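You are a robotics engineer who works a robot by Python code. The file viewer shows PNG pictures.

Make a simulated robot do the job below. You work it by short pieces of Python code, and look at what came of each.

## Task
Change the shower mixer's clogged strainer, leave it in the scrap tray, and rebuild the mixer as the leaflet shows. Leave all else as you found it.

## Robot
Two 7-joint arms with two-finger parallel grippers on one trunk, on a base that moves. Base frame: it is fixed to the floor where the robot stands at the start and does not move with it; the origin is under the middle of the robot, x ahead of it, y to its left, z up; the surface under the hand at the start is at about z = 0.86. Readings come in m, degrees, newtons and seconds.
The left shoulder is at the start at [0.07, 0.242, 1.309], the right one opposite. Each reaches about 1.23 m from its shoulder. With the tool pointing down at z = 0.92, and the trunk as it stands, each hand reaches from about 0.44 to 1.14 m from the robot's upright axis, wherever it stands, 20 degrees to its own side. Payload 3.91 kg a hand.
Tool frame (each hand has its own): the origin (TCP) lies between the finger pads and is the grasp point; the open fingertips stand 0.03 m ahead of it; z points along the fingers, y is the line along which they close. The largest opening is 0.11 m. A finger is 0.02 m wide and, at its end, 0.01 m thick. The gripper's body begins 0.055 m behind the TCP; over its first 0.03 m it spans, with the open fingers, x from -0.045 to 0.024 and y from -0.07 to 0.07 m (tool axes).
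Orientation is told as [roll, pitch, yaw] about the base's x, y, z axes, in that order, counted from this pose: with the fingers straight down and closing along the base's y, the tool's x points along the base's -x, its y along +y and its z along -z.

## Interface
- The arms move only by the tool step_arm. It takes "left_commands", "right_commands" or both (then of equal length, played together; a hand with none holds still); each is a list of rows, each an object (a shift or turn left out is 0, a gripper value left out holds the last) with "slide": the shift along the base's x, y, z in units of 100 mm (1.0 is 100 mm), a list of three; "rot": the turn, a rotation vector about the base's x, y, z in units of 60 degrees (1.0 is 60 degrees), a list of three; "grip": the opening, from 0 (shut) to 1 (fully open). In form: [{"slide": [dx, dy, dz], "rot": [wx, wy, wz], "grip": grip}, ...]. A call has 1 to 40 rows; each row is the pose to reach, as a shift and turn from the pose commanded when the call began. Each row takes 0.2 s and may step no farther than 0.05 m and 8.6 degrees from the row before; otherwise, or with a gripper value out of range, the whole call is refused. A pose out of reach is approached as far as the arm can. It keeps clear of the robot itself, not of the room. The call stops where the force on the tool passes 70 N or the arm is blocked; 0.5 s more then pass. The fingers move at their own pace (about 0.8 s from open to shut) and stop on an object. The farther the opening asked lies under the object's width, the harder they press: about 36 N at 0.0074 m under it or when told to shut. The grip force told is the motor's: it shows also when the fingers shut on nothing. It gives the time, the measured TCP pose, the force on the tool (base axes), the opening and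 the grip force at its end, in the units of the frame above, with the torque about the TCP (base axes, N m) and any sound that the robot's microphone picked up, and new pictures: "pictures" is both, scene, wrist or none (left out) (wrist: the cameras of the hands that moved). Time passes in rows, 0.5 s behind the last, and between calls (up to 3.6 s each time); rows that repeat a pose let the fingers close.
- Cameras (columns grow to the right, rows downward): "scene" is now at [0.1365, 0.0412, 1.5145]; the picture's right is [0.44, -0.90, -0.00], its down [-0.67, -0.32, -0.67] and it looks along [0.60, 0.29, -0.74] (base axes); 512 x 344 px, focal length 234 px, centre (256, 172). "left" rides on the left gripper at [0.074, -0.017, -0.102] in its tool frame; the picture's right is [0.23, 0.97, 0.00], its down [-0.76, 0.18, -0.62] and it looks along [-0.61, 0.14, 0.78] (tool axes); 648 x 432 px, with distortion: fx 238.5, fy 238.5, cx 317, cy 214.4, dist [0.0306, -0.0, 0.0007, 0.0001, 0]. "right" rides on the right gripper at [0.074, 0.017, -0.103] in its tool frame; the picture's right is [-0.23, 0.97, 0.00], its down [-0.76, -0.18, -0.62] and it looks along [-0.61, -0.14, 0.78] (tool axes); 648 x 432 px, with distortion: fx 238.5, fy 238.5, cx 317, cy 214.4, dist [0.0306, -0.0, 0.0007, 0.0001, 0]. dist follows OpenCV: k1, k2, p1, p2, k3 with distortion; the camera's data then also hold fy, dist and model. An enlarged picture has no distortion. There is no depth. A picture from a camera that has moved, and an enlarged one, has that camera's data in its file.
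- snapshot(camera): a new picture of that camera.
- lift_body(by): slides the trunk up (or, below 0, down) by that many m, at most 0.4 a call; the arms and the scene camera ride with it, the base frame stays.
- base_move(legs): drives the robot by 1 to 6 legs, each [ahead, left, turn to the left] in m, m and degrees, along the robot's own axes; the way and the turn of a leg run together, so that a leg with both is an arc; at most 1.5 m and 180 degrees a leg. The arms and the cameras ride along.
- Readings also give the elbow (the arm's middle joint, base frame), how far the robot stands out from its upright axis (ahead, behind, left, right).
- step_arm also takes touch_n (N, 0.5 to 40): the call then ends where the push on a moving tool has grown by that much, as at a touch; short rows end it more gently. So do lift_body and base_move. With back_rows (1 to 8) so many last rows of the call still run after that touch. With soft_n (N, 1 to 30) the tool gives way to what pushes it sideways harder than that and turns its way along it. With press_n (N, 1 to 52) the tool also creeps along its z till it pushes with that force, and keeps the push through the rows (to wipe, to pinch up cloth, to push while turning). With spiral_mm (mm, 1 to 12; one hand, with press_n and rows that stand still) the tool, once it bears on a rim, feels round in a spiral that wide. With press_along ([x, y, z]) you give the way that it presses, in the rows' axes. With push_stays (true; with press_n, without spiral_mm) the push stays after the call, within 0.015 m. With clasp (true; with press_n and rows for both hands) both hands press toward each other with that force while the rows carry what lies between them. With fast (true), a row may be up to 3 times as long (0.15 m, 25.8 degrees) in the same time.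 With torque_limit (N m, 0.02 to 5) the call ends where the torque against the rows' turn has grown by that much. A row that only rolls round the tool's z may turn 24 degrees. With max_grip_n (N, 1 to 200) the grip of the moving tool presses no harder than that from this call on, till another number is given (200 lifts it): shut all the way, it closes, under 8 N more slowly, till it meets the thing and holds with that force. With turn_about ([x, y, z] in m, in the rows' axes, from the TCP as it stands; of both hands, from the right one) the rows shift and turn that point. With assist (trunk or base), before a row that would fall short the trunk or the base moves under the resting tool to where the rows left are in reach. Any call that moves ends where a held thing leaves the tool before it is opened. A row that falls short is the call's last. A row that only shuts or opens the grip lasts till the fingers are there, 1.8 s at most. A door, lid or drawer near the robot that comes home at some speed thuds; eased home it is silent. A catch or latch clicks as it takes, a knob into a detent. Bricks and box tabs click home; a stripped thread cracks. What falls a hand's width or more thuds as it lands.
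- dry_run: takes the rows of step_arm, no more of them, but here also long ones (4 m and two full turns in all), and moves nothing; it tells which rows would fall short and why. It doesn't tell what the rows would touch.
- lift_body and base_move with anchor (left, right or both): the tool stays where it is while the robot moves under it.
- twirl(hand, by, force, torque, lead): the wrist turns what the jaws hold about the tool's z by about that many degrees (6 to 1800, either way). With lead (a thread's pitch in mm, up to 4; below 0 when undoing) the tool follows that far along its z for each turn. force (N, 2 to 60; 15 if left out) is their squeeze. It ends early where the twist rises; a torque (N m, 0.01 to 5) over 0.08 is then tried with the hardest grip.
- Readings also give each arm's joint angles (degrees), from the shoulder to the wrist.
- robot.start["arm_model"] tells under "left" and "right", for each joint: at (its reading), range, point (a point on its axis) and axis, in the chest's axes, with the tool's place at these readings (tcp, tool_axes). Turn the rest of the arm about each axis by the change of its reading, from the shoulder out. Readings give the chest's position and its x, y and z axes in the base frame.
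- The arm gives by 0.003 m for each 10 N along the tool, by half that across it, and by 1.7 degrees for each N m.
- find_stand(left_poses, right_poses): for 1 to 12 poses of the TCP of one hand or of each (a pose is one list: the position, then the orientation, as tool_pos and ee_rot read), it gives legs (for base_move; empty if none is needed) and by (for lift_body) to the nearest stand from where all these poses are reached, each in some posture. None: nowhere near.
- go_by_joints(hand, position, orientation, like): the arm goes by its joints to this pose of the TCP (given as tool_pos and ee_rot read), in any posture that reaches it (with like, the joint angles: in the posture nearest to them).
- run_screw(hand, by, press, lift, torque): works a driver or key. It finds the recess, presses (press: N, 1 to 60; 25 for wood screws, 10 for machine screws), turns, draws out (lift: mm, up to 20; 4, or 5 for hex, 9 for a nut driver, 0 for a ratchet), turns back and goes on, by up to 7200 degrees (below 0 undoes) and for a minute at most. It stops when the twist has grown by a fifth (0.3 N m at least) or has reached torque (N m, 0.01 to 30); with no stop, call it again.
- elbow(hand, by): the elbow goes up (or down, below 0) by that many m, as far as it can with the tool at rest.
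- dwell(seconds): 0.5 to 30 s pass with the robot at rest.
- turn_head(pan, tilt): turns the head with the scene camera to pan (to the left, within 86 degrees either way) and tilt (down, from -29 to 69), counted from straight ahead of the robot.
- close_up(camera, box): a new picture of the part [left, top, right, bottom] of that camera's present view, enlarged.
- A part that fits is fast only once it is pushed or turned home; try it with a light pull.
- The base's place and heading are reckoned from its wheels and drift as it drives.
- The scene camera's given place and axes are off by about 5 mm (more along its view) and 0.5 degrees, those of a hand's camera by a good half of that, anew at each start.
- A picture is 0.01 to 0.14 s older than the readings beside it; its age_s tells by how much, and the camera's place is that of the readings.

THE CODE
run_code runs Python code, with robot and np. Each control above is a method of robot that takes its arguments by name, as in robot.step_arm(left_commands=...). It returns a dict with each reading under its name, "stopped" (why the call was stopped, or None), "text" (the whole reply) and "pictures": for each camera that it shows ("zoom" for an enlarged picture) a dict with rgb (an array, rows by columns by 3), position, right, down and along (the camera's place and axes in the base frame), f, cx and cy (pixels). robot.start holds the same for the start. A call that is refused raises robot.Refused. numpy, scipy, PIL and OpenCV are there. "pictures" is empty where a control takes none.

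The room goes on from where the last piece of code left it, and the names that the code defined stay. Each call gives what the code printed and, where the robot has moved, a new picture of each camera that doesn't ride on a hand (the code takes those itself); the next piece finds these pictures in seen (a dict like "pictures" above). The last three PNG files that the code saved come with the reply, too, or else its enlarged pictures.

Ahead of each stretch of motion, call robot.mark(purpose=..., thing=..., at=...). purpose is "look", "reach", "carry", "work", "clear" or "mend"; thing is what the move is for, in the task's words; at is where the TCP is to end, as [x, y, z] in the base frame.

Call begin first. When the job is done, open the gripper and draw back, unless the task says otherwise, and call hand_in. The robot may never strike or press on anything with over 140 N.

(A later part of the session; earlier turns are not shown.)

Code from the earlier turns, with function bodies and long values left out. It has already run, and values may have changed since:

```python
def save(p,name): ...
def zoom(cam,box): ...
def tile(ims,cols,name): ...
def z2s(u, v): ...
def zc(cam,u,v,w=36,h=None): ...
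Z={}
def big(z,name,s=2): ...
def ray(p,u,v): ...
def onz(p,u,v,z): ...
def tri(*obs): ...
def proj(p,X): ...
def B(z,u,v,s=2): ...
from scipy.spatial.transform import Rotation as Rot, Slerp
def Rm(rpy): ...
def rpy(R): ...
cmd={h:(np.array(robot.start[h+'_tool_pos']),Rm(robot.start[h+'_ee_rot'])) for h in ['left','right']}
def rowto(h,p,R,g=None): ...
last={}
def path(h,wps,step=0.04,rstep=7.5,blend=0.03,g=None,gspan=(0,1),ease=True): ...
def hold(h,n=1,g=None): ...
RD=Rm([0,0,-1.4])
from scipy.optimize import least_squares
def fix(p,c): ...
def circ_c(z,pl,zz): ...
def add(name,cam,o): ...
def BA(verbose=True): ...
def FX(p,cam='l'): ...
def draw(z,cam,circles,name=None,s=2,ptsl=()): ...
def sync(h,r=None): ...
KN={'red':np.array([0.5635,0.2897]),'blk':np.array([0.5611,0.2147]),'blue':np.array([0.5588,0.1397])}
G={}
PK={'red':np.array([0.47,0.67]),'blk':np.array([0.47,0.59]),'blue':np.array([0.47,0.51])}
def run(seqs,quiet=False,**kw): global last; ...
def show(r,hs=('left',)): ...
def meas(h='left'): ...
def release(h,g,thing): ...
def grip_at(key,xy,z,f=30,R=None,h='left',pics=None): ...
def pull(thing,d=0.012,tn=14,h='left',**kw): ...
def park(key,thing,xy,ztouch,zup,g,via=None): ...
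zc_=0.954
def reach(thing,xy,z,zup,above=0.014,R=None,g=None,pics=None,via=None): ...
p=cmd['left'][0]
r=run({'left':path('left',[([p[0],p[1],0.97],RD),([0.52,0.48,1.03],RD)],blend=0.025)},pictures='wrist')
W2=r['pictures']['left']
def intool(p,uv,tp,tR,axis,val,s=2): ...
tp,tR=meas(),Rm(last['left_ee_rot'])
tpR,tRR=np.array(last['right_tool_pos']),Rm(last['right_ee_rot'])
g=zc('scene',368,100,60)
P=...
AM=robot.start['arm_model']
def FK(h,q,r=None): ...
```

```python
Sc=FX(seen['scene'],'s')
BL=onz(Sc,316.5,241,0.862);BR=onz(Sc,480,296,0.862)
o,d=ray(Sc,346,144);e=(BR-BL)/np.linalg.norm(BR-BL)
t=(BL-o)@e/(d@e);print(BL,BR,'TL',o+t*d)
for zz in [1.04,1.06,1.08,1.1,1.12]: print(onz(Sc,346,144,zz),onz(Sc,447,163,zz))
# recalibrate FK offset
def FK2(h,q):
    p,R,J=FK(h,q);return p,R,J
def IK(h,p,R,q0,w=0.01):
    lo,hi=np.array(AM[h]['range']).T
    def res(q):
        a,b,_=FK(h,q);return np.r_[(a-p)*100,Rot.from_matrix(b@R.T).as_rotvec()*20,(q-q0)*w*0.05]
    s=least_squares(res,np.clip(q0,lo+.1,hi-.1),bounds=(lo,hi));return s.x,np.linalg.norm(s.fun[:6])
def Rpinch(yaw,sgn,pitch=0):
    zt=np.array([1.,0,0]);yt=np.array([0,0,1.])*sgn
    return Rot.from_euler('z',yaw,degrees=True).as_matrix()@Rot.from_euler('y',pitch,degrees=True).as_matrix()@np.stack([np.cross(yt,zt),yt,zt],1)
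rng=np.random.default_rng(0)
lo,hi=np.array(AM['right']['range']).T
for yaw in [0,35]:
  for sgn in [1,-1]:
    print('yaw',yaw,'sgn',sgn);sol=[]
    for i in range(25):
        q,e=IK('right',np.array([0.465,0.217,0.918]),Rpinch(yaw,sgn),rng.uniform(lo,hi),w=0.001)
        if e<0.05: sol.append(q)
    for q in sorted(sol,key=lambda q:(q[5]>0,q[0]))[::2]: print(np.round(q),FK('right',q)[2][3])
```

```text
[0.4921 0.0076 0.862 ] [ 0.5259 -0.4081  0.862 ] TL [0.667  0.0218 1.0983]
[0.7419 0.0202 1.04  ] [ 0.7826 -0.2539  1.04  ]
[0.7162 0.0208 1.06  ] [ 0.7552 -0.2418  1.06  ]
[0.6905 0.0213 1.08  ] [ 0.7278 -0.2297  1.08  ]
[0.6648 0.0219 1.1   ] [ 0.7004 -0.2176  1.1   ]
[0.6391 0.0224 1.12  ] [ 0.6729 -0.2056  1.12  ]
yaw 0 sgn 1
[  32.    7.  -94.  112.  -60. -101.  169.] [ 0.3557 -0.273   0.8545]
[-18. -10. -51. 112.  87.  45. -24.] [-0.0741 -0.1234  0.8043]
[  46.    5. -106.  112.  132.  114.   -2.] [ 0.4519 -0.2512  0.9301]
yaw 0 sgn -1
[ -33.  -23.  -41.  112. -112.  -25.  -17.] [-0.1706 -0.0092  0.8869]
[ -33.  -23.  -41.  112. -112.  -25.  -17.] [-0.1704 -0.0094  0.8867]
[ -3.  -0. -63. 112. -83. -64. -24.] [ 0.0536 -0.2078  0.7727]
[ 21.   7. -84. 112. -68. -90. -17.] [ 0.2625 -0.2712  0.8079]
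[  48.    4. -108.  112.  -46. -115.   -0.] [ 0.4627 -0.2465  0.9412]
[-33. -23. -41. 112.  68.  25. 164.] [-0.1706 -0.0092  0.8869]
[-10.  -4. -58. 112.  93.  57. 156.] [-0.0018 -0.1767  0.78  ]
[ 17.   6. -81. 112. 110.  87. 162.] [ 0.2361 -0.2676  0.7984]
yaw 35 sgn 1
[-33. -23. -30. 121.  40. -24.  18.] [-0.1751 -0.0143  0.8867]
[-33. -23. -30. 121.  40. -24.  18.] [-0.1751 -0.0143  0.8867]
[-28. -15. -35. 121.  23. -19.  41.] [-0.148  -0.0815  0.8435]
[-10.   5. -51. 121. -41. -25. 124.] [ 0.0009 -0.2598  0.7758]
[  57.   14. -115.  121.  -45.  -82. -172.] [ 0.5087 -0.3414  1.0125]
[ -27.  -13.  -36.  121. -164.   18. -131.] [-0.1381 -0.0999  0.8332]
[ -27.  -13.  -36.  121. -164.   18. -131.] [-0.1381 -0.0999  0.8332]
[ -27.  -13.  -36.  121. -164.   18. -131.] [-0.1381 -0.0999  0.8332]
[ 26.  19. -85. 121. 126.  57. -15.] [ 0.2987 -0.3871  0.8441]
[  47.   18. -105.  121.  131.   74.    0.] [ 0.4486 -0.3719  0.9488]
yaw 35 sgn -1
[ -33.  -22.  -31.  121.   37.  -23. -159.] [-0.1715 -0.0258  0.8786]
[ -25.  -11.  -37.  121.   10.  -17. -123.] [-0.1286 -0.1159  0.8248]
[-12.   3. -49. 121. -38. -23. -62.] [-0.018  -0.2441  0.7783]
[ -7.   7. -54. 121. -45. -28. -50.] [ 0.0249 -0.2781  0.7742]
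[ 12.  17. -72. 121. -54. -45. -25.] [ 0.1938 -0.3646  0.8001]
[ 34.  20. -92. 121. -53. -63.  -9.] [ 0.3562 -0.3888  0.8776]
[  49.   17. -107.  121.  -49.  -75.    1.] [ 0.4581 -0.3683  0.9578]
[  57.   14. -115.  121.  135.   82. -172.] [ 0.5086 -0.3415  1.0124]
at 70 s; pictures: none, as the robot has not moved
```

```python
PSI=15;RP=Rpinch(PSI,-1);uP=RP[:,2]
entry=np.array([0.5363,0.2155,0.9185])-0.077*uP
PP=entry+0.005*uP;PRE=entry-0.06*uP+[0,0,0.004]
print(PP,PRE,rpy(RP))
TL=np.array([0.667,0.0218,1.0983]);eL=(BR-BL);hL=TL-BL
def dleaf(X):
    a=np.clip((X-BL)@eL/(eL@eL),0,1);b=np.clip((X-BL)@hL/(hL@hL),0,1);return np.linalg.norm(X-(BL+a*eL+b*hL))
def dtable(X):
    dx=(0.393-0.119*(X[1]-0.2))-X[0];dz=X[2]-0.86
    return np.hypot(max(dx,0),max(dz,0))
def clear(h,q):
    p,R,J=FK(h,q);off=np.array([0.0100,0.0023,-0.0083])
    arm=[J[1]+t*(J[3]-J[1]) for t in np.linspace(0,1,6)]+[J[3]+t*(J[5]-J[3]) for t in np.linspace(0,1,8)]
    hand=[p+R@v for v in [[0,.06,.03],[0,-.06,.03],[0,.07,-.06],[0,-.07,-.06],[.09,0,-.1],[-.045,0,-.08]]]
    return p+off,J[3]+off,[round(min(f(x+off) for x in S),3) for S in (arm,hand) for f in (dleaf,dtable)]
q0=np.array(last['right_joint angles'])
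off=np.array([0.0100,0.0023,-0.0083])
for qs in [[0,5,-65,118,-75,-55,-30],[15,12,-78,118,-65,-65,-20],[25,15,-85,118,-60,-75,-15]]:
    qt,e=IK('right',PRE-off,RP,np.array(qs,float));print(np.round(qt),e,clear('right',qt))
qt,e=IK('right',PRE-off,RP,np.array([15,12,-78,118,-65,-65,-20.]))
qu,e=IK('right',np.array([0.70,-0.0,1.21])-off,Rm([0,0,0]),q0);print(np.round(qu))
for t in np.linspace(0,1,11): print(round(t,1),*clear('right',qu+t*(qt-qu)))
r=robot.dry_run(right_commands=[rowto('right',[0.70,0,1.21],Rm([0,0,0]))]);print(r)
```

```text
[0.4668 0.1969 0.9185] [0.404  0.18   0.9225] [-90.   0. 105.]
[ -6.  11. -67. 124. -75. -56. -27.] 4.813742628406434e-06 (array([0.404 , 0.18  , 0.9225]), array([ 0.0374, -0.3091,  0.7689]), [np.float64(0.304), np.float64(0.191), np.float64(0.182), np.float64(0.002)])
[  9.  15. -80. 124. -70. -71. -22.] 6.4459085204902025e-06 (array([0.404 , 0.18  , 0.9225]), array([ 0.1686, -0.3466,  0.7811]), [np.float64(0.287), np.float64(0.191), np.float64(0.182), np.float64(0.002)])
[ 19.  16. -89. 124. -67. -81. -18.] 7.544039012724731e-06 (array([0.404 , 0.18  , 0.9225]), array([ 0.255 , -0.3546,  0.8053]), [np.float64(0.263), np.float64(0.19), np.float64(0.182), np.float64(0.002)])
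[  75.   25.  -61.  108.   83. -115.   78.]
0.0 [ 0.7  -0.    1.21] [ 0.5713 -0.4373  1.193 ] [np.float64(0.165), np.float64(0.333), np.float64(0.086), np.float64(0.32)]
0.1 [0.7134 0.0198 1.1295] [ 0.5579 -0.4283  1.1347] [np.float64(0.132), np.float64(0.275), np.float64(0.053), np.float64(0.239)]
0.2 [0.7164 0.0385 1.0578] [ 0.5375 -0.4192  1.0782] [np.float64(0.103), np.float64(0.218), np.float64(0.051), np.float64(0.165)]
0.3 [0.7088 0.0574 0.9967] [ 0.5102 -0.4102  1.0242] [np.float64(0.077), np.float64(0.164), np.float64(0.032), np.float64(0.1)]
0.4 [0.6909 0.0769 0.9475] [ 0.4765 -0.4011  0.9736] [np.float64(0.073), np.float64(0.114), np.float64(0.011), np.float64(0.045)]
0.5 [0.6628 0.0971 0.9113] [ 0.4367 -0.392   0.9272] [np.float64(0.079), np.float64(0.072), np.float64(0.015), np.float64(0.003)]
0.6 [0.6253 0.1174 0.8883] [ 0.3914 -0.3829  0.8857] [np.float64(0.098), np.float64(0.066), np.float64(0.024), np.float64(0.0)]
0.7 [0.5793 0.137  0.8786] [ 0.3411 -0.3738  0.8498] [np.float64(0.124), np.float64(0.073), np.float64(0.039), np.float64(0.0)]
0.8 [0.526  0.1547 0.8818] [ 0.2867 -0.3647  0.8201] [np.float64(0.168), np.float64(0.096), np.float64(0.07), np.float64(0.0)]
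0.9 [0.4669 0.1693 0.8968] [ 0.2289 -0.3556  0.7971] [np.float64(0.226), np.float64(0.135), np.float64(0.12), np.float64(0.0)]
1.0 [0.404  0.18   0.9225] [ 0.1686 -0.3466  0.7811] [np.float64(0.287), np.float64(0.191), np.float64(0.182), np.float64(0.002)]
{'stopped': None, 'text': 'every row is in reach', 'every row is in reach': '', 'pictures': {}}
at 70 s; pictures: scene
```

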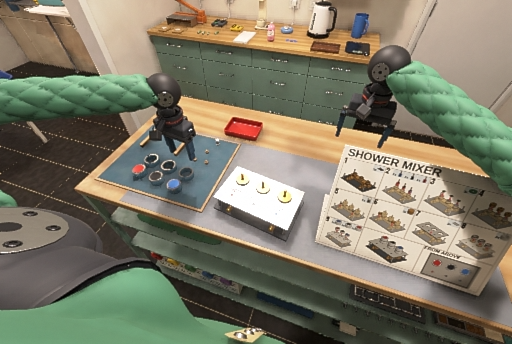

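```python
cmd['right']=(np.array(robot.start['right_tool_pos']),Rm([0,0,0]))
def sl(Ra,Rb,t): return Slerp([0,1],Rot.from_matrix([Ra,Rb]))(t).as_matrix()
Rr0=cmd['right'][1]
def sim(h,s,q):
    for k,(p,R,g) in enumerate(s):
        q,e=IK(h,p-off,R,q,w=0.05)
        if k%2==1 or k==len(s)-1:
            c=clear(h,q);print(k,np.round(p,3),np.round(q),round(e,2),np.round(c[1],3),np.array(c[2]))
    return q
wpsR=[([0.74,0.08,1.16],sl(Rr0,RP,0.15)),([0.60,0.18,1.17],sl(Rr0,RP,0.55)),([0.43,0.185,1.08],sl(Rr0,RP,0.92)),([PRE[0],PRE[1],0.98],RP),(PRE,RP)]
sR=path('right',wpsR,blend=0.06,g=0.03)
q=sim('right',sR,q0)
print(robot.dry_run(right_commands=[rowto('right',*x) for x in sR])['text'])
```

```text
1 [0.742 0.041 1.132] [  74.   21.  -69.  103.   69. -111.   68.] 0.0 [ 0.579 -0.401  1.172] [0.136 0.312 0.083 0.236]
3 [0.719 0.091 1.159] [  79.   16.  -74.  106.   63. -113.   64.] 0.0 [ 0.6   -0.357  1.211] [0.149 0.351 0.089 0.256]
5 [0.682 0.121 1.164] [  82.   13.  -80.  111.   56. -114.   61.] 0.0 [ 0.609 -0.33   1.241] [0.166 0.381 0.091 0.254]
7 [0.642 0.15  1.167] [  88.   10.  -88.  115.   51. -115.   60.] 0.0 [ 0.617 -0.298  1.283] [0.2   0.423 0.113 0.251]
9 [0.6   0.171 1.162] [  93.    6.  -96.  120.   45. -115.   59.] 0.0 [ 0.62  -0.26   1.333] [0.243 0.415 0.141 0.242]
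11 [0.549 0.181 1.143] [ 100.    0. -106.  126.   41. -115.   62.] 0.0 [ 0.613 -0.207  1.391] [0.272 0.366 0.169 0.22 ]
13 [0.496 0.183 1.115] [ 109.   -9. -118.  130.   39. -115.   68.] 0.0 [ 0.585 -0.12   1.457] [0.308 0.318 0.201 0.191]
15 [0.447 0.184 1.083] [ 117.  -23. -127.  133.   39. -115.   76.] 0.22 [ 0.523 -0.002  1.503] [0.35  0.284 0.214 0.161]
17 [0.414 0.182 1.019] [ 108.  -23. -133.  134.   25. -115.   67.] 3.47 [ 0.549 -0.005  1.433] [0.303 0.249 0.204 0.099]
19 [0.404 0.18  0.94 ] [  98.  -23. -141.  129.   14. -115.   62.] 4.75 [ 0.567 -0.008  1.344] [0.238 0.195 0.172 0.018]
20 [0.404 0.18  0.922] [  96.  -23. -142.  128.   12. -115.   62.] 4.8 [ 0.568 -0.009  1.324] [0.225 0.184 0.162 0.   ]
right hand would fall short: row 17, 18, 19, 20, 21 (row 17: joint 2, 6 at its end (1 is at the shoulder); short by 0.031 m and 5.0 degrees; another posture of the arm reaches the last pose; with assist the robot looks for a place from which the rows are in reach)
at 70 s; pictures: scene
```

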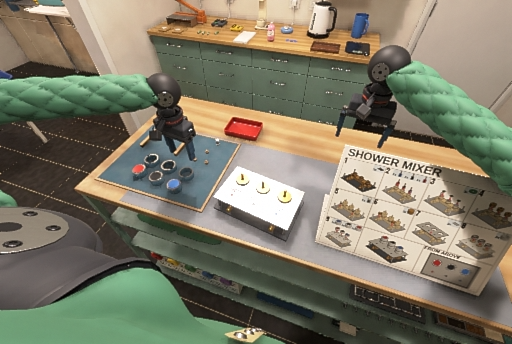

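```python
RP=Rpinch(PSI,1)
for wpsR in [
  [([0.72,0.06,1.19],sl(Rr0,Rpinch(80,1),0.35)),([0.55,0.14,1.22],Rpinch(75,1,15)),([0.42,0.17,1.10],Rpinch(45,1)),([PRE[0],PRE[1],0.98],Rpinch(PSI+5,1)),(PRE,RP)],
  [([0.72,0.04,1.20],sl(Rr0,Rpinch(70,1),0.35)),([0.52,0.10,1.22],Rpinch(65,1,10)),([0.41,0.16,1.10],Rpinch(35,1)),([PRE[0],PRE[1],0.98],RP),(PRE,RP)]]:
    sR=path('right',wpsR,blend=0.06,g=0.03)
    q=sim('right',sR,q0)
    print(robot.dry_run(right_commands=[rowto('right',*x) for x in sR])['text'])
```

```text
1 [0.737 0.016 1.129] [  67.   26.  -60.  105.   76. -103.   73.] 0.0 [ 0.547 -0.445  1.125] [0.125 0.265 0.065 0.228]
3 [0.721 0.046 1.169] [ 64.  25. -53. 109.  78. -94.  76.] 0.0 [ 0.54  -0.441  1.102] [0.128 0.242 0.055 0.256]
5 [0.685 0.075 1.195] [ 59.  24. -48. 115.  76. -85.  81.] 0.0 [ 0.523 -0.438  1.064] [0.128 0.204 0.047 0.273]
7 [0.631 0.102 1.206] [ 51.  23. -45. 124.  70. -75.  88.] 0.0 [ 0.492 -0.43   1.01 ] [0.118 0.15  0.088 0.279]
9 [0.577 0.127 1.212] [ 43.  20. -43. 131.  59. -66.  94.] 0.0 [ 0.45  -0.406  0.946] [0.111 0.088 0.132 0.285]
11 [0.52  0.147 1.191] [ 31.  16. -45. 139.  38. -62. 100.] 0.0 [ 0.373 -0.362  0.866] [0.145 0.087 0.172 0.266]
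13 [0.464 0.16  1.14 ] [ 14.  11. -50. 143.   9. -58. 101.] 0.0 [ 0.23  -0.311  0.789] [0.238 0.177 0.202 0.216]
15 [0.423 0.171 1.081] [ -5.   6. -54. 141. -18. -45. 102.] 0.0 [ 0.049 -0.266  0.764] [0.3   0.244 0.217 0.153]
17 [0.409 0.177 1.014] [-24.  -2. -51. 135. -42. -31. 107.] 0.0 [-0.115 -0.191  0.801] [0.306 0.227 0.207 0.094]
19 [0.404 0.18  0.94 ] [-42. -17. -41. 126. -59.  -8. 112.] 0.0 [-0.241 -0.061  0.906] [0.305 0.197 0.191 0.02 ]
20 [0.404 0.18  0.922] [-45. -21. -38. 124. -61.  -2. 111.] 0.0 [-0.254 -0.028  0.934] [0.304 0.191 0.19  0.002]
every row is in reach
1 [0.737 0.009 1.133] [  67.   26.  -59.  106.   76. -103.   73.] 0.0 [ 0.545 -0.452  1.127] [0.129 0.267 0.064 0.232]
3 [0.72  0.03  1.177] [ 64.  27. -53. 111.  77. -94.  77.] 0.0 [ 0.535 -0.456  1.106] [0.137 0.246 0.056 0.264]
5 [0.683 0.05  1.202] [ 59.  27. -48. 118.  74. -85.  84.] 0.0 [ 0.514 -0.461  1.069] [0.141 0.209 0.045 0.281]
7 [0.627 0.068 1.209] [ 51.  27. -44. 128.  66. -75.  92.] 0.0 [ 0.479 -0.461  1.013] [0.14  0.153 0.069 0.283]
9 [0.569 0.085 1.215] [ 42.  24. -42. 137.  53. -67. 100.] 0.0 [ 0.433 -0.441  0.947] [0.13  0.095 0.125 0.288]
11 [0.515 0.105 1.204] [ 30.  19. -42. 143.  34. -62. 105.] 0.0 [ 0.359 -0.395  0.867] [0.162 0.105 0.174 0.28 ]
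13 [0.461 0.132 1.155] [  7.   5. -46. 144.   6. -57.  95.] 2.21 [ 0.174 -0.266  0.772] [0.26  0.2   0.194 0.22 ]
15 [0.419 0.157 1.095] [-15.  -2. -51. 143. -21. -43.  92.] 0.0 [-0.041 -0.193  0.778] [0.325 0.273 0.215 0.168]
17 [0.406 0.174 1.019] [-34. -11. -47. 134. -41. -23.  96.] 0.0 [-0.193 -0.109  0.855] [0.321 0.237 0.204 0.099]
19 [0.404 0.18  0.94 ] [-45. -21. -39. 126. -48.  -4.  97.] 0.0 [-0.255 -0.026  0.936] [0.308 0.198 0.191 0.02 ]
20 [0.404 0.18  0.922] [-46. -21. -37. 124. -47.  -2.  98.] 0.0 [-0.256 -0.023  0.938] [0.304 0.191 0.19  0.002]
right hand would fall short: row 13, 14, 15, 16, 17, 18 (row 13: joint 4 at its end (1 is at the shoulder); short by 0.017 m and 3.0 degrees; another posture of the arm reaches the last pose; with assist the robot looks for a place from which the rows are in reach)
at 70 s; pictures: scene
```

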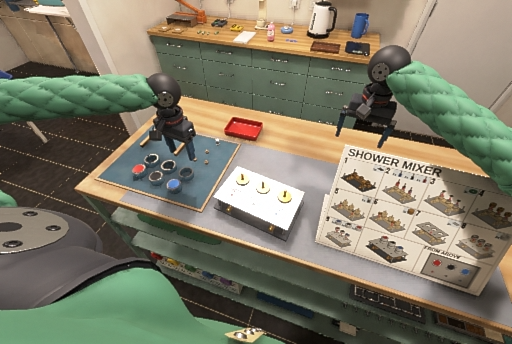

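```python
import time
def rodr(a,th):
    K=np.array([[0,-a[2],a[1]],[a[2],0,-a[0]],[-a[1],a[0],0]]);return np.eye(3)+np.sin(th)*K+(1-np.cos(th))*K@K
MM={h:(np.array(AM[h]['axis'])/np.linalg.norm(AM[h]['axis'],axis=1)[:,None],np.array(AM[h]['point']),np.array(AM[h]['at'])) for h in AM}
def FKJ(h,q):
    ax,pt,at=MM[h];Rr=np.eye(3);t=np.zeros(3);J=[];A=[]
    for i in range(7):
        J.append(Rr@pt[i]+t);A.append(Rr@ax[i]);Ri=rodr(ax[i],np.radians(q[i]-at[i]));t=Rr@(pt[i]-Ri@pt[i])+t;Rr=Rr@Ri
    c=np.array(last['chest position'])+off;Cc=np.array(last['chest axes']).T
    p=c+Cc@(Rr@AM[h]['tcp']+t);J=c+np.array(J)@Cc.T;A=np.array(A)@Cc.T
    return p,Cc@Rr@np.array(AM[h]['tool_axes']).T,J,np.vstack([np.cross(A,p-J).T,A.T])
def stepIK(h,q,p,R):
    for it in range(3):
        a,b,J,Jac=FKJ(h,q);M=R@b.T
        e=np.r_[p-a,0.5*np.array([M[2,1]-M[1,2],M[0,2]-M[2,0],M[1,0]-M[0,1]])]
        q=q+np.degrees(Jac.T@np.linalg.solve(Jac@Jac.T+1e-5*np.eye(6),e))
    return q,J
def evalp(s,q,verbose=False):
    worst=np.array([9.,9,9,99])
    for k,(p,R,g) in enumerate(s):
        q,J=stepIK('right',q,p,R)
        arm=[J[1]+t*(J[3]-J[1]) for t in (0.7,1)]+[J[3]+t*(J[5]-J[3]) for t in np.linspace(0.15,1,6)]
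        hand=[p+R@v for v in [[0,.06,.03],[0,-.06,.03],[0,.07,-.06],[0,-.07,-.06],[.09,0,-.1],[-.045,0,-.08]]]
        c=np.array([min(dleaf(x) for x in arm),min(dtable(x) for x in arm),min(dleaf(x) for x in hand),min((q-lo).min(),(hi-q).min())])
        worst=np.minimum(worst,c)
        if verbose: print(k,np.round(p,3),np.round(q),np.round(J[3],3),np.round(c,3))
    return worst,q,J[3]
def mk(x):
    return [(x[0:3],sl(Rr0,Rpinch(x[7],1,x[8]),x[3])),(x[4:7],Rpinch(x[7],1,x[8])),(x[9:12],Rpinch(x[12],1,x[13])),([PRE[0],PRE[1],0.98],Rpinch(PSI+3,1)),(PRE,RP)]
x=np.array([0.72,0.06,1.19,0.35,0.55,0.14,1.22,75,15,0.42,0.17,1.10,45,0.])
sig=np.array([.02,.02,.02,.08,.03,.03,.03,8,8,.02,.02,.03,8,8])
def score(x):
    s=path('right',mk(x),blend=0.06);w,q,el=evalp(s,q0)
    return min(w[0],0.125)+min(w[1],0.125)+min(w[2],0.06)+0.01*min(w[3],3)-0.002*len(s)-0.1*max(0,0.12-el[0]),w,el,len(s)
t0=time.time();best=score(x)
while time.time()-t0<40:
    y=x+sig*rng.normal(size=len(x))*(rng.random(len(x))<0.4);y[3]=np.clip(y[3],0.05,0.9)
    b=score(y)
    if b[0]>best[0]: x,best=y,b
print(x,best);sR=path('right',mk(x),blend=0.06,g=0.03);evalp(sR,q0,True)
print(robot.dry_run(right_commands=[rowto('right',*v) for v in sR])['text'])
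```

```text
[ 0.7149  0.0561  1.3337  0.5441  0.5936  0.0589  1.1598 25.1867 37.1171  0.5295  0.0863  1.0159 45.1164  4.3646] (0.294, array([0.1252, 0.1256, 0.0626, 3.7463]), array([ 0.1591, -0.3449,  0.7792]), 23)
0 [ 0.743 -0.003  1.117] [  69.   26.  -63.  104.   74. -108.   74.] [ 0.553 -0.445  1.141] [0.125 0.281 0.068 7.076]
1 [0.738 0.007 1.154] [  70.   25.  -61.  106.   74. -107.   80.] [ 0.557 -0.443  1.148] [0.139 0.288 0.063 8.08 ]
2 [0.733 0.017 1.192] [  71.   25.  -58.  108.   74. -106.   87.] [ 0.561 -0.438  1.156] [0.147 0.296 0.075 9.038]
3 [0.728 0.028 1.23 ] [  72.   24.  -56.  109.   73. -105.   93.] [ 0.566 -0.432  1.166] [0.153 0.306 0.098 9.887]
4 [0.724 0.038 1.267] [  73.   23.  -54.  111.   72. -104.  100.] [ 0.573 -0.423  1.177] [ 0.153  0.317  0.127 10.571]
5 [0.717 0.048 1.299] [  74.   22.  -52.  112.   69. -104.  106.] [ 0.578 -0.416  1.186] [ 0.153  0.326  0.152 11.352]
6 [0.704 0.054 1.307] [  73.   22.  -51.  116.   66. -102.  113.] [ 0.577 -0.415  1.18 ] [ 0.15   0.32   0.154 12.75 ]
7 [0.684 0.057 1.289] [  71.   23.  -52.  121.   60. -100.  121.] [ 0.568 -0.422  1.158] [ 0.145  0.298  0.132 14.588]
8 [0.661 0.057 1.257] [ 67.  24. -53. 126.  52. -99. 128.] [ 0.554 -0.431  1.127] [ 0.139  0.267  0.1   16.295]
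9 [0.639 0.058 1.224] [ 63.  25. -56. 131.  44. -98. 135.] [ 0.539 -0.437  1.096] [ 0.135  0.236  0.079 13.488]
10 [0.616 0.059 1.192] [ 59.  25. -58. 134.  35. -97. 141.] [ 0.521 -0.44   1.064] [0.13  0.204 0.073 9.537]
11 [0.596 0.061 1.158] [ 55.  25. -62. 137.  24. -97. 148.] [ 0.502 -0.44   1.032] [0.126 0.172 0.072 6.692]
12 [0.582 0.065 1.131] [ 51.  28. -65. 139.  16. -88. 147.] [ 0.473 -0.464  1.008] [0.142 0.148 0.069 4.598]
13 [0.569 0.07  1.104] [ 47.  31. -68. 140.   7. -78. 147.] [ 0.441 -0.486  0.985] [0.161 0.13  0.069 3.746]
14 [0.556 0.075 1.076] [ 42.  33. -70. 140.  -2. -68. 147.] [ 0.407 -0.505  0.964] [0.173 0.126 0.073 4.061]
15 [0.543 0.081 1.05 ] [ 38.  35. -72. 139. -11. -57. 149.] [ 0.372 -0.519  0.945] [0.186 0.136 0.082 5.298]
16 [0.527 0.091 1.029] [ 33.  35. -72. 137. -21. -48. 151.] [ 0.34  -0.525  0.924] [0.194 0.147 0.079 7.019]
17 [0.501 0.108 1.009] [ 26.  31. -73. 136. -32. -52. 151.] [ 0.302 -0.488  0.878] [0.203 0.149 0.1   7.638]
18 [0.47  0.131 0.999] [ 21.  25. -74. 135. -43. -59. 150.] [ 0.265 -0.439  0.836] [0.226 0.164 0.135 8.503]
19 [0.439 0.154 0.99 ] [ 15.  20. -76. 134. -53. -65. 150.] [ 0.225 -0.39   0.805] [ 0.252  0.187  0.168 10.421]
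20 [0.411 0.175 0.977] [ 11.  15. -78. 130. -64. -69. 151.] [ 0.185 -0.346  0.784] [ 0.282  0.207  0.191 13.784]
21 [0.404 0.18  0.94 ] [  8.  15. -79. 126. -69. -70. 156.] [ 0.164 -0.343  0.78 ] [ 0.288  0.197  0.191 16.441]
22 [0.404 0.18  0.922] [  8.  15. -79. 124. -71. -70. 158.] [ 0.159 -0.345  0.779] [ 0.288  0.191  0.19  14.215]
every row is in reach
at 70 s; pictures: scene
```

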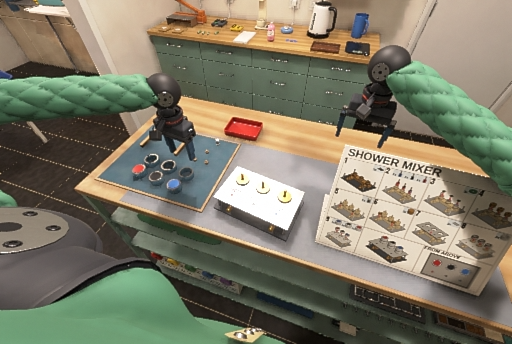

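```python
x2=np.array([0.715,0.06,1.26,0.5, 0.59,0.065,1.18,27,35, 0.52,0.09,1.04,43,5])
sR=path('right',mk(x2),blend=0.06,g=0.03);w,q,el=evalp(sR,q0,True);print(w)
dr=robot.dry_run(right_commands=[rowto('right',*v) for v in sR])['text'];print(dr)
assert dr.startswith('every') and w[0]>0.11 and w[1]>0.11 and w[2]>0.055
robot.mark(purpose='reach',thing='cover plate',at=[float(v) for v in PP])
r=run({'right':sR[:11]});print(r['right_joint angles'],r['right_elbow'])
```

```text
0 [ 0.743 -0.002  1.112] [  69.   26.  -64.  104.   74. -107.   74.] [ 0.552 -0.445  1.138] [0.123 0.278 0.069 7.5  ]
1 [0.737 0.01  1.142] [  69.   25.  -61.  106.   73. -106.   80.] [ 0.554 -0.443  1.14 ] [0.134 0.28  0.059 9.267]
2 [0.732 0.023 1.171] [  69.   25.  -59.  108.   72. -104.   87.] [ 0.556 -0.439  1.143] [ 0.142  0.283  0.06  10.954]
3 [0.726 0.035 1.201] [  69.   24.  -57.  110.   70. -103.   93.] [ 0.56  -0.433  1.146] [ 0.146  0.286  0.072 12.48 ]
4 [0.718 0.046 1.226] [  70.   23.  -55.  113.   68. -101.  100.] [ 0.562 -0.428  1.148] [ 0.144  0.288  0.086 13.94 ]
5 [0.705 0.055 1.238] [ 69.  23. -54. 116.  64. -99. 107.] [ 0.561 -0.426  1.142] [ 0.141  0.282  0.089 15.509]
6 [0.689 0.059 1.239] [ 67.  23. -54. 120.  59. -98. 114.] [ 0.556 -0.428  1.129] [ 0.139  0.269  0.084 17.141]
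7 [0.67  0.062 1.231] [ 65.  24. -54. 124.  53. -97. 121.] [ 0.547 -0.432  1.111] [ 0.135  0.251  0.075 18.439]
8 [0.648 0.063 1.217] [ 62.  24. -55. 129.  46. -96. 128.] [ 0.536 -0.436  1.088] [ 0.132  0.228  0.068 15.287]
9 [0.626 0.064 1.202] [ 59.  24. -56. 133.  38. -96. 135.] [ 0.524 -0.436  1.065] [ 0.128  0.205  0.072 11.197]
10 [0.606 0.066 1.185] [ 56.  24. -58. 136.  29. -96. 142.] [ 0.511 -0.433  1.04 ] [0.122 0.18  0.079 7.891]
11 [0.587 0.068 1.164] [ 53.  25. -61. 139.  20. -93. 145.] [ 0.49  -0.439  1.013] [0.124 0.153 0.083 5.049]
12 [0.568 0.073 1.136] [ 48.  28. -64. 141.  11. -84. 145.] [ 0.458 -0.462  0.987] [0.141 0.128 0.084 3.036]
13 [0.553 0.078 1.106] [ 43.  30. -67. 141.   1. -74. 145.] [ 0.421 -0.483  0.962] [0.162 0.115 0.085 2.577]
14 [0.537 0.084 1.076] [ 38.  32. -70. 141.  -9. -63. 146.] [ 0.383 -0.501  0.939] [0.177 0.123 0.091 3.284]
15 [0.519 0.094 1.051] [ 33.  33. -72. 139. -19. -53. 148.] [ 0.346 -0.508  0.917] [0.194 0.142 0.1   4.794]
16 [0.494 0.111 1.028] [ 27.  29. -73. 138. -31. -56. 149.] [ 0.308 -0.475  0.873] [0.209 0.152 0.117 5.815]
17 [0.465 0.132 1.012] [ 21.  24. -75. 137. -42. -62. 149.] [ 0.269 -0.43   0.834] [0.231 0.168 0.146 7.349]
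18 [0.437 0.155 0.997] [ 16.  19. -77. 134. -53. -66. 149.] [ 0.229 -0.385  0.805] [0.256 0.189 0.171 9.878]
19 [0.41  0.175 0.978] [ 11.  15. -79. 130. -64. -70. 151.] [ 0.189 -0.345  0.785] [ 0.283  0.208  0.192 13.776]
20 [0.404 0.18  0.94 ] [  9.  15. -80. 126. -69. -71. 156.] [ 0.169 -0.344  0.781] [ 0.287  0.197  0.191 16.199]
21 [0.404 0.18  0.922] [  9.  15. -80. 124. -71. -71. 158.] [ 0.164 -0.346  0.78 ] [ 0.287  0.191  0.19  13.999]
[0.1222 0.115  0.0592 2.5771]
every row is in reach
right pos [0.6052, 0.0647, 1.1861] err [-0.7 -0.9  1. ] rot [52.3, -1.4, -59.8] F [0.0, -0.6, -1.5] T [0.04, 0.02, 0.01] gap 0.03 gf 0.1
   t 72.9 stopped:  | 
[60.4, 27.0, -62.6, 136.5, 30.8, -93.0, 145.8] [0.5083, -0.4603, 1.0834]
at 73 s; pictures: scene
```

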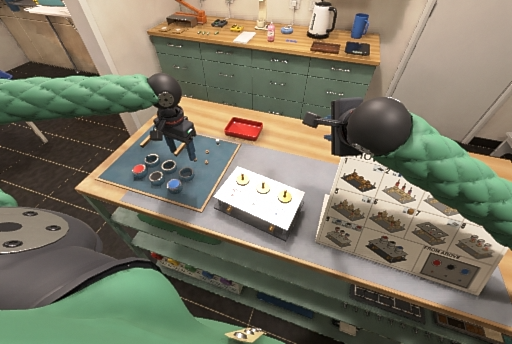

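```python
w,q,el=evalp(sR[11:],np.array(last['right_joint angles']),True)
r=run({'right':sR[11:19]},pictures='wrist');print(r['right_joint angles'],r['right_elbow'],r['chest position'])
WR1=r['pictures']['right'];big(WR1,'a.png')
```

```text
0 [0.587 0.068 1.164] [ 57.  27. -65. 139.  22. -91. 149.] [ 0.504 -0.457  1.049] [0.14  0.189 0.083 5.148]
1 [0.568 0.073 1.136] [ 53.  29. -69. 141.  12. -83. 149.] [ 0.475 -0.476  1.021] [0.154 0.161 0.084 3.128]
2 [0.553 0.078 1.106] [ 48.  32. -72. 141.   1. -74. 150.] [ 0.442 -0.495  0.994] [0.167 0.138 0.085 2.66 ]
3 [0.537 0.084 1.076] [ 43.  34. -74. 141. -10. -64. 151.] [ 0.406 -0.511  0.968] [0.177 0.13  0.091 3.358]
4 [0.519 0.094 1.051] [ 38.  34. -76. 139. -21. -55. 153.] [ 0.372 -0.517  0.943] [0.187 0.135 0.1   4.858]
5 [0.494 0.111 1.028] [ 32.  31. -77. 138. -32. -59. 154.] [ 0.34  -0.484  0.898] [0.194 0.139 0.117 5.866]
6 [0.465 0.132 1.012] [ 26.  25. -79. 137. -42. -65. 153.] [ 0.309 -0.439  0.856] [0.214 0.152 0.146 7.386]
7 [0.437 0.155 0.997] [ 22.  20. -82. 134. -52. -71. 153.] [ 0.275 -0.394  0.823] [0.241 0.174 0.171 9.902]
8 [0.41  0.175 0.978] [ 17.  16. -84. 130. -62. -76. 154.] [ 0.238 -0.353  0.799] [ 0.268  0.198  0.192 13.788]
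9 [0.404 0.18  0.94 ] [ 15.  16. -85. 126. -67. -76. 158.] [ 0.219 -0.351  0.793] [ 0.275  0.197  0.191 13.783]
10 [0.404 0.18  0.922] [ 14.  16. -85. 124. -68. -76. 160.] [ 0.214 -0.352  0.792] [ 0.277  0.191  0.19  11.767]
right pos [0.4366, 0.1529, 0.9962] err [-0.2 -1.7 -0.8] rot [88.6, -0.2, -65.1] F [0.1, 0.2, 0.4] T [0.03, -0.05, 0.02] gap 0.03 gf 0.0
   t 75.1 stopped:  | 
[20.8, 20.7, -80.9, 133.8, -52.9, -69.8, 153.4] [0.2585, -0.3981, 0.8308] [0.0064, 0.0055, 1.3126]
at 75 s; pictures: scene, a.png
```

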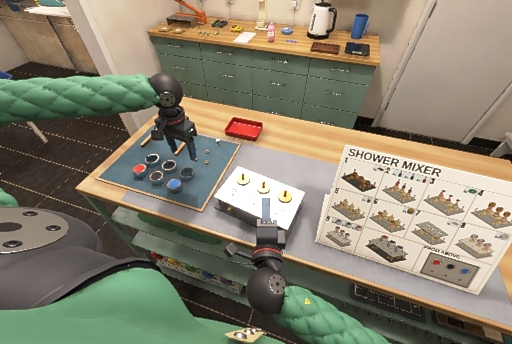

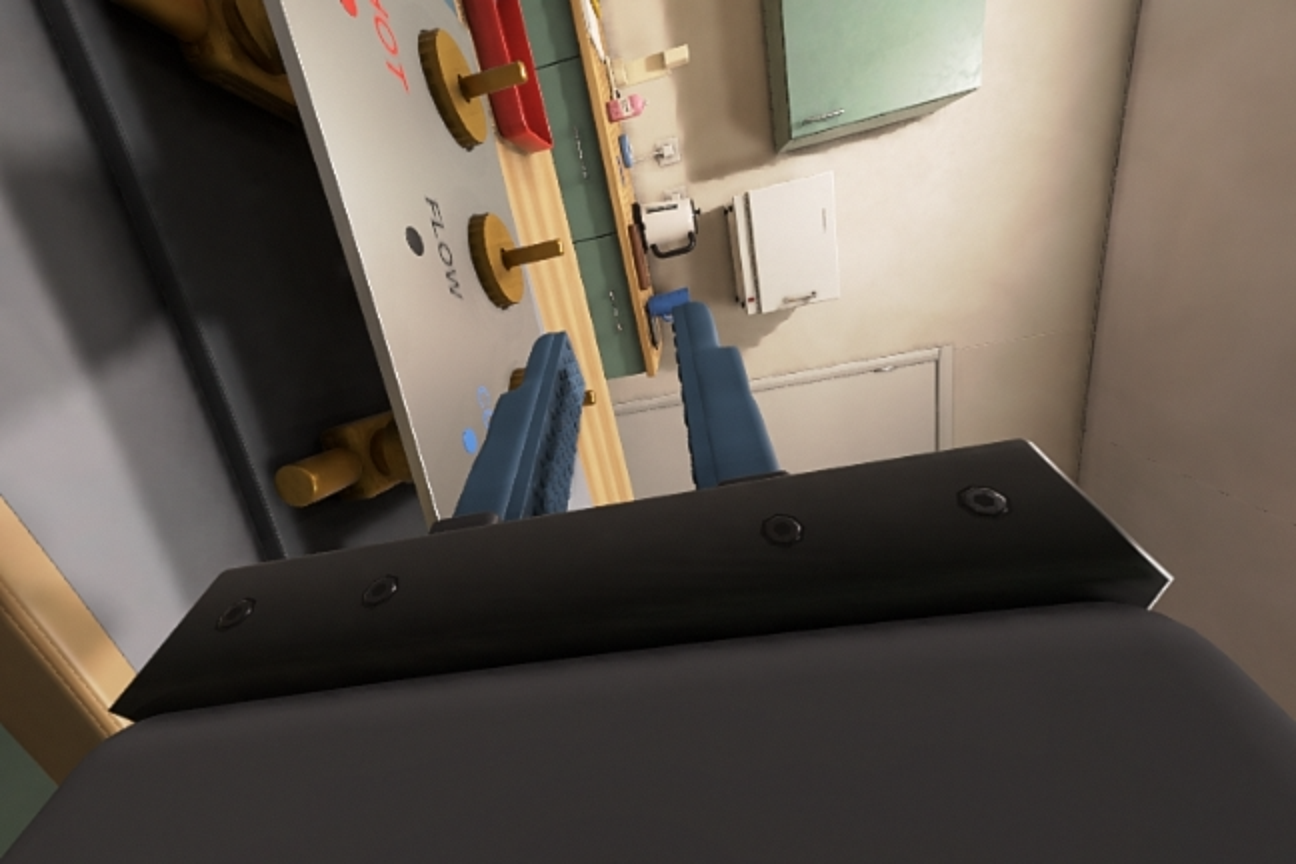

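```python
r=run({'right':sR[19:]},pictures='wrist');print(r['right_joint angles'],r['right_elbow'])
WR2=r['pictures']['right'];big(WR2,'a.png')
Z['rp']=zc('right',300,150,120);big(Z['rp'],'b.png')
big(zc('scene',258,240,60),'c.png')
```

```text
right pos [0.4036, 0.1804, 0.9222] err [-0.4  0.4 -0.3] rot [89.8, 0.1, -75.1] F [-0.7, 0.7, -0.7] T [0.04, 0.02, 0.01] gap 0.03 gf 0.1
   t 76.2 stopped:  | 
[14.3, 16.1, -84.4, 124.0, -68.7, -75.7, 161.0] [0.2062, -0.3566, 0.7997]
at 76 s; pictures: scene, a.png, b.png, c.png
```

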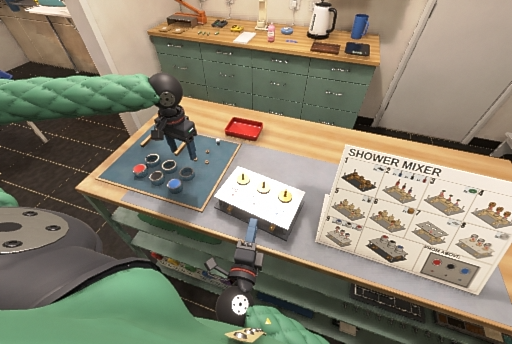

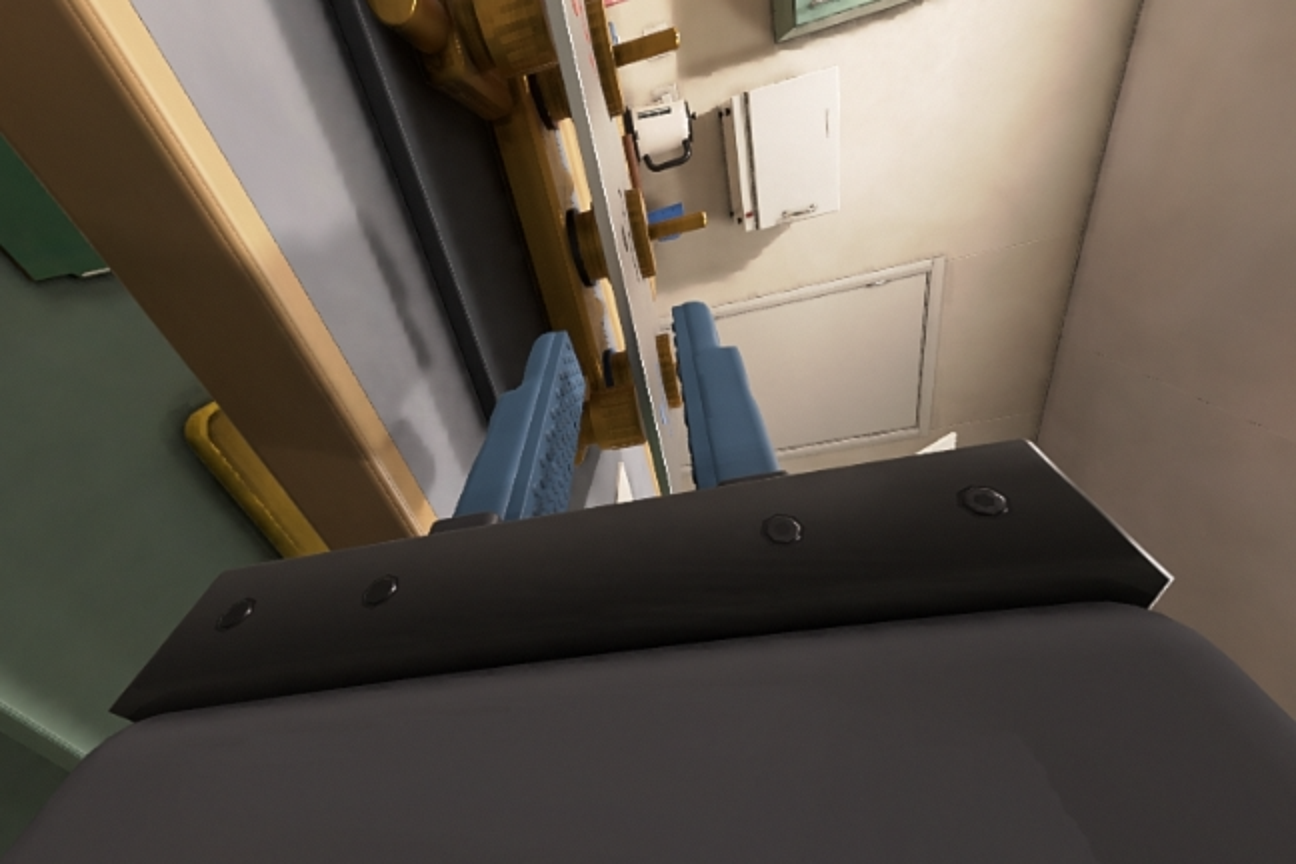

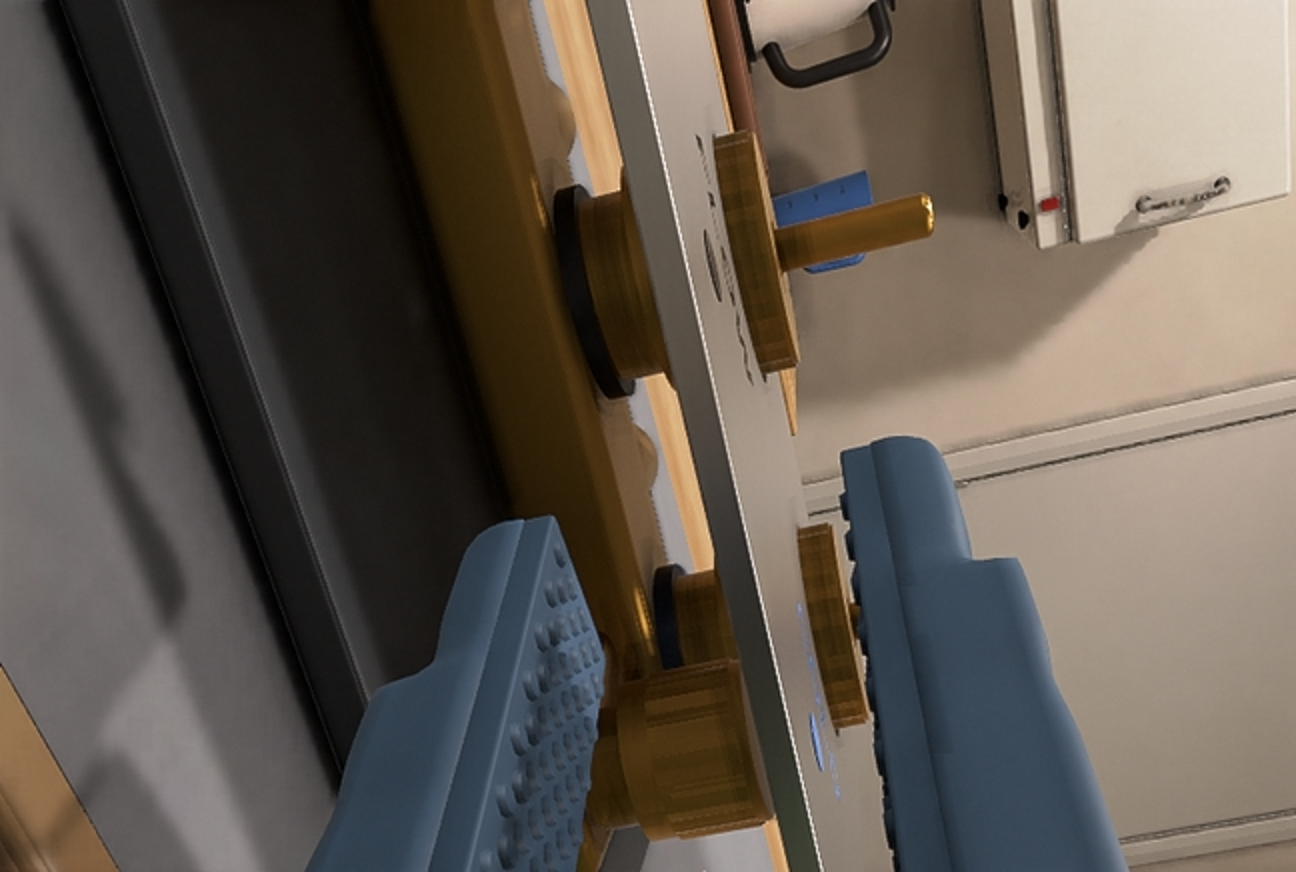

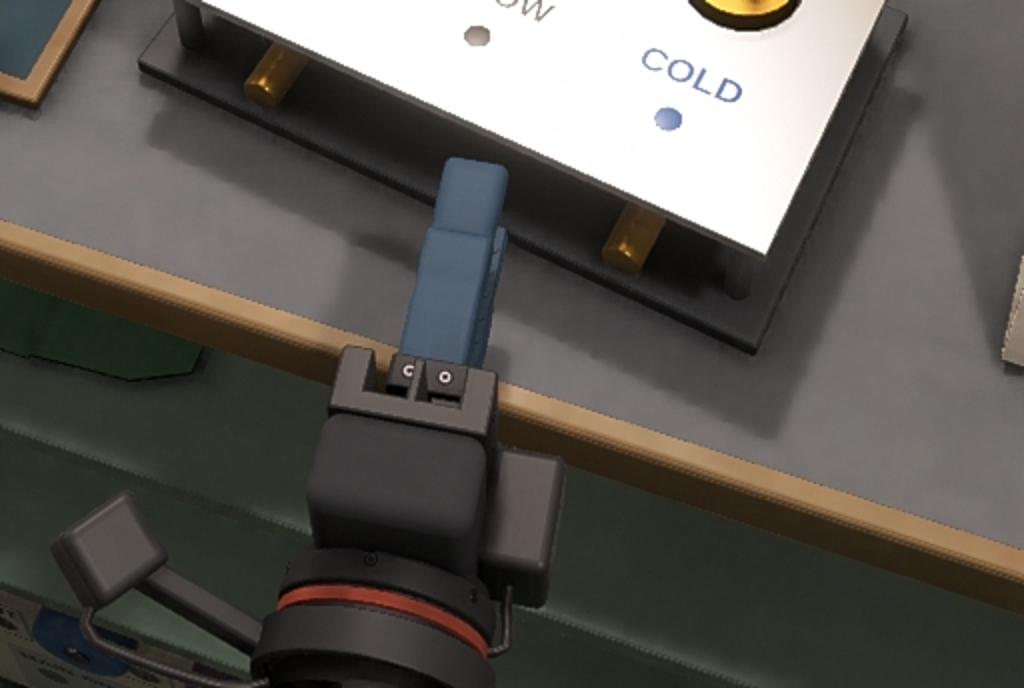

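```python
rp=Z['rp'];tpR,tRR=meas('right'),Rm(last['right_ee_rot'])
def onplane(p,u,v,X0,n):
    o,d=ray(p,u,v);return o+d*((X0-o)@n)/(d@n)
n=np.array([np.cos(np.radians(-1.6)),np.sin(np.radians(-1.6)),0]);X0=np.array([0.4622,0.2175,0.92])
for uv in [(628,0),(720,420),(820,860),(590,0),(685,420),(788,860)]: print(onplane(*B(rp,*uv),X0,n))
for uv in [(553,516),(606,650),(842,452)]: print('tip',intool(rp,uv,tpR,tRR,2,0.03))
n2=np.array([1,0.119,0]);n2/=np.linalg.norm(n2)
for uv in [(110,0),(290,330),(420,530)]: print('table',onplane(*B(WR2,*uv),np.array([0.393,0.2,0.86]),n2))
print('stem top',onplane(*B(rp,932,214),np.array([0.5611,0.2147,0.9]),n),'nut top',onplane(*B(rp,780,250),np.array([0.5611,0.2147,0.9]),n))
```

```text
[0.4631 0.2515 0.922 ]
[0.4618 0.2023 0.9219]
[0.4599 0.1369 0.9223]
[0.4632 0.2525 0.9176]
[0.4618 0.2033 0.9173]
[0.46   0.1378 0.9175]
tip [ 0.0126 -0.0174  0.03  ]
tip [-0.0056 -0.0168  0.03  ]
tip [0.0128 0.0153 0.03  ]
table [0.3841 0.2745 0.8582]
table [0.3906 0.2199 0.853 ]
table [0.3979 0.1587 0.8547]
stem top [0.5612 0.2184 0.9602] nut top [0.5612 0.2185 0.9303]
at 76 s; pictures: none, as the robot has not moved
```

```python
PP=np.array([0.4685,0.1973,0.9198])
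robot.mark(purpose='reach',thing='cover plate',at=[float(v) for v in PP])
r=run({'right':path('right',[(PP-0.025*uP+[0,0,0.0015],RP)],step=0.02,ease=False)},quiet=True)
r=run({'right':path('right',[(PP,RP)],step=0.005,ease=False)},touch_n=5)
assert not r['stopped']
r=run({'right':hold('right',1,0.0)},max_grip_n=50,pictures='wrist')
G['plate']=dict(meas=meas('right'),cmd=cmd['right'][0].copy(),rot=r['right_ee_rot'])
big(r['pictures']['right'],'a.png');Z['pl0']=zc('scene',258,205,60);big(Z['pl0'],'b.png');Z['rp0']=zc('right',300,110,160)
```

```text
right pos [0.467, 0.1965, 0.9213] err [-1.5 -0.8  1.5] rot [89.8, 0.1, -75.1] F [-0.1, 0.2, -0.1] T [-0.03, -0.02, 0.01] gap 0.03 gf 0.1
   t 79.0 stopped:  | 
right pos [0.468, 0.1984, 0.9232] err [-0.5  1.1  3.4] rot [89.8, 0.1, -75.1] F [-0.3, 0.6, 5.5] T [0.05, -0.06, -0.02] gap 0.0046 gf 36.0
   t 79.8 stopped:  |
at 80 s; pictures: scene, a.png, b.png
```

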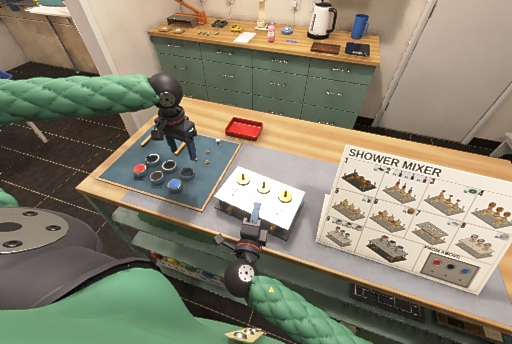

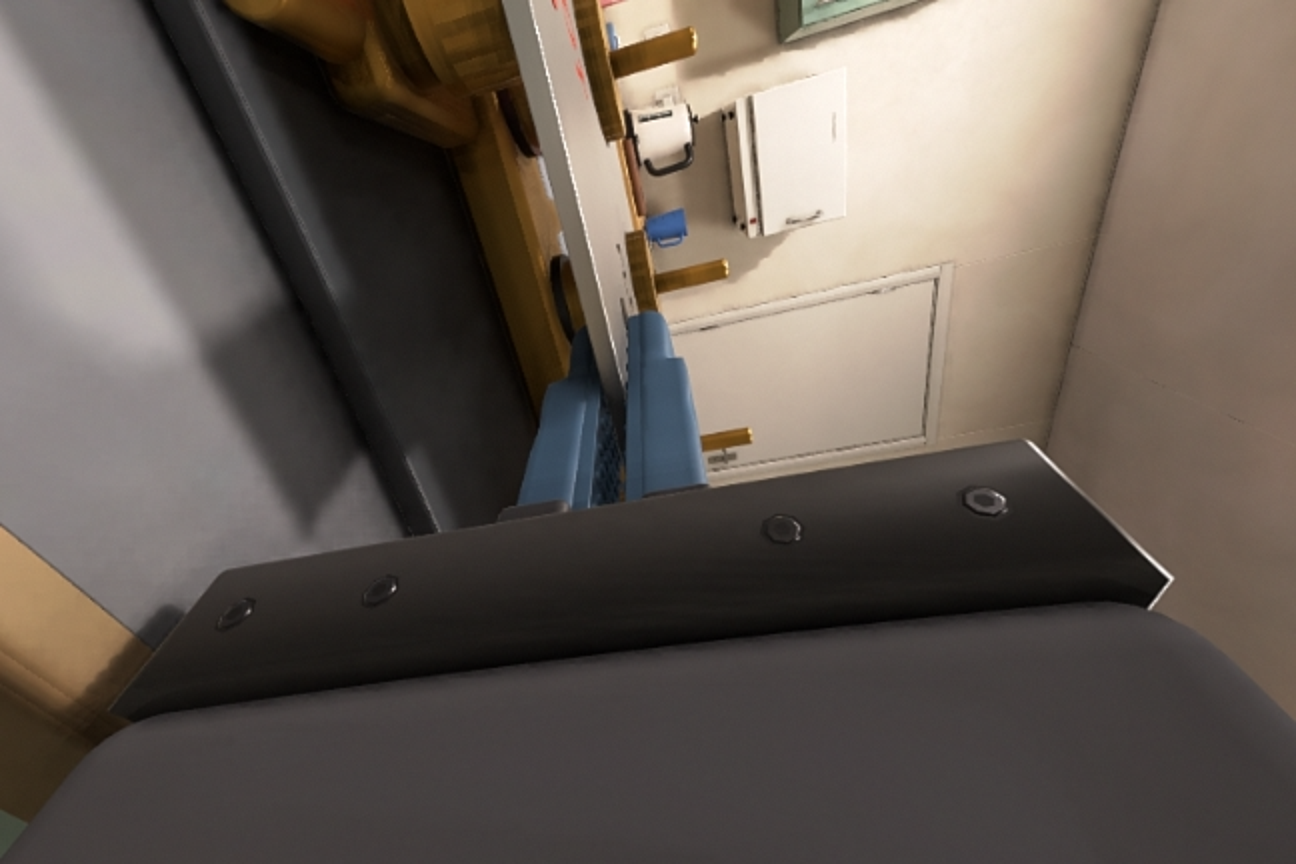

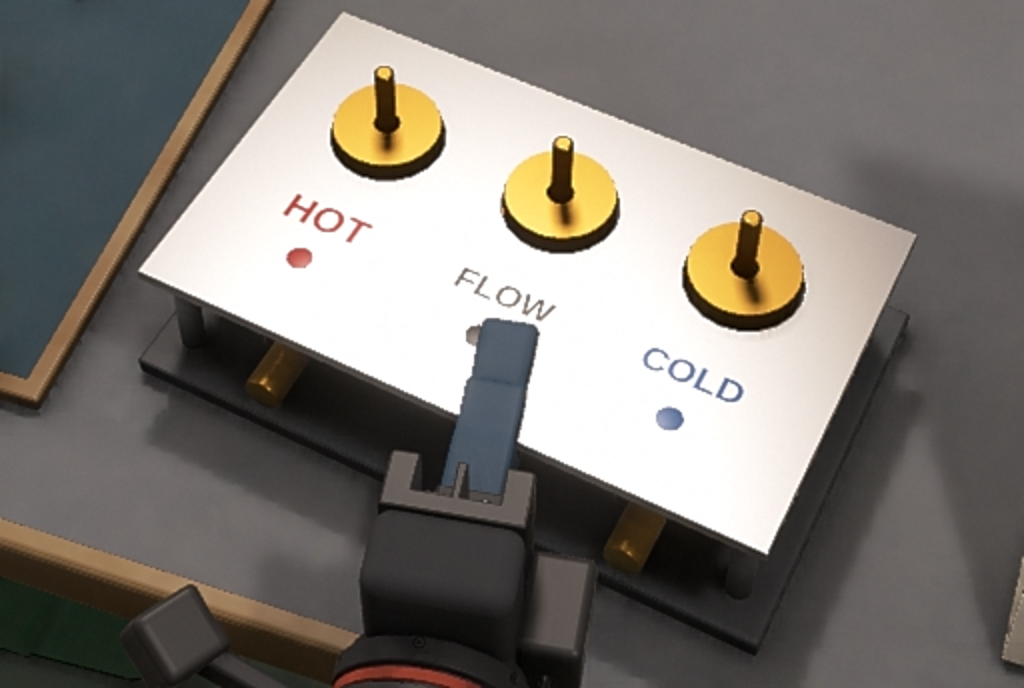

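```python
robot.mark(purpose='carry',thing='cover plate',at=[0.42,-0.13,1.04])
p=cmd['right'][0]
r=run({'right':path('right',[(p+[0,0,0.02],RP)],step=0.005,ease=False)},touch_n=18,pictures='wrist')
big(r['pictures']['right'],'a.png');Z['pl1']=zc('scene',258,205,60);big(Z['pl1'],'b.png');Z['rp1']=zc('right',300,110,160)
```

```text
right pos [0.468, 0.197, 0.9395] err [-0.5 -0.3 -0.3] rot [89.7, -0.1, -75.1] F [-0.1, -0.8, -2.3] T [-0.02, 0.12, 0.01] gap 0.0046 gf 35.8
   t 81.3 stopped:  |
at 81 s; pictures: scene, a.png, b.png
```

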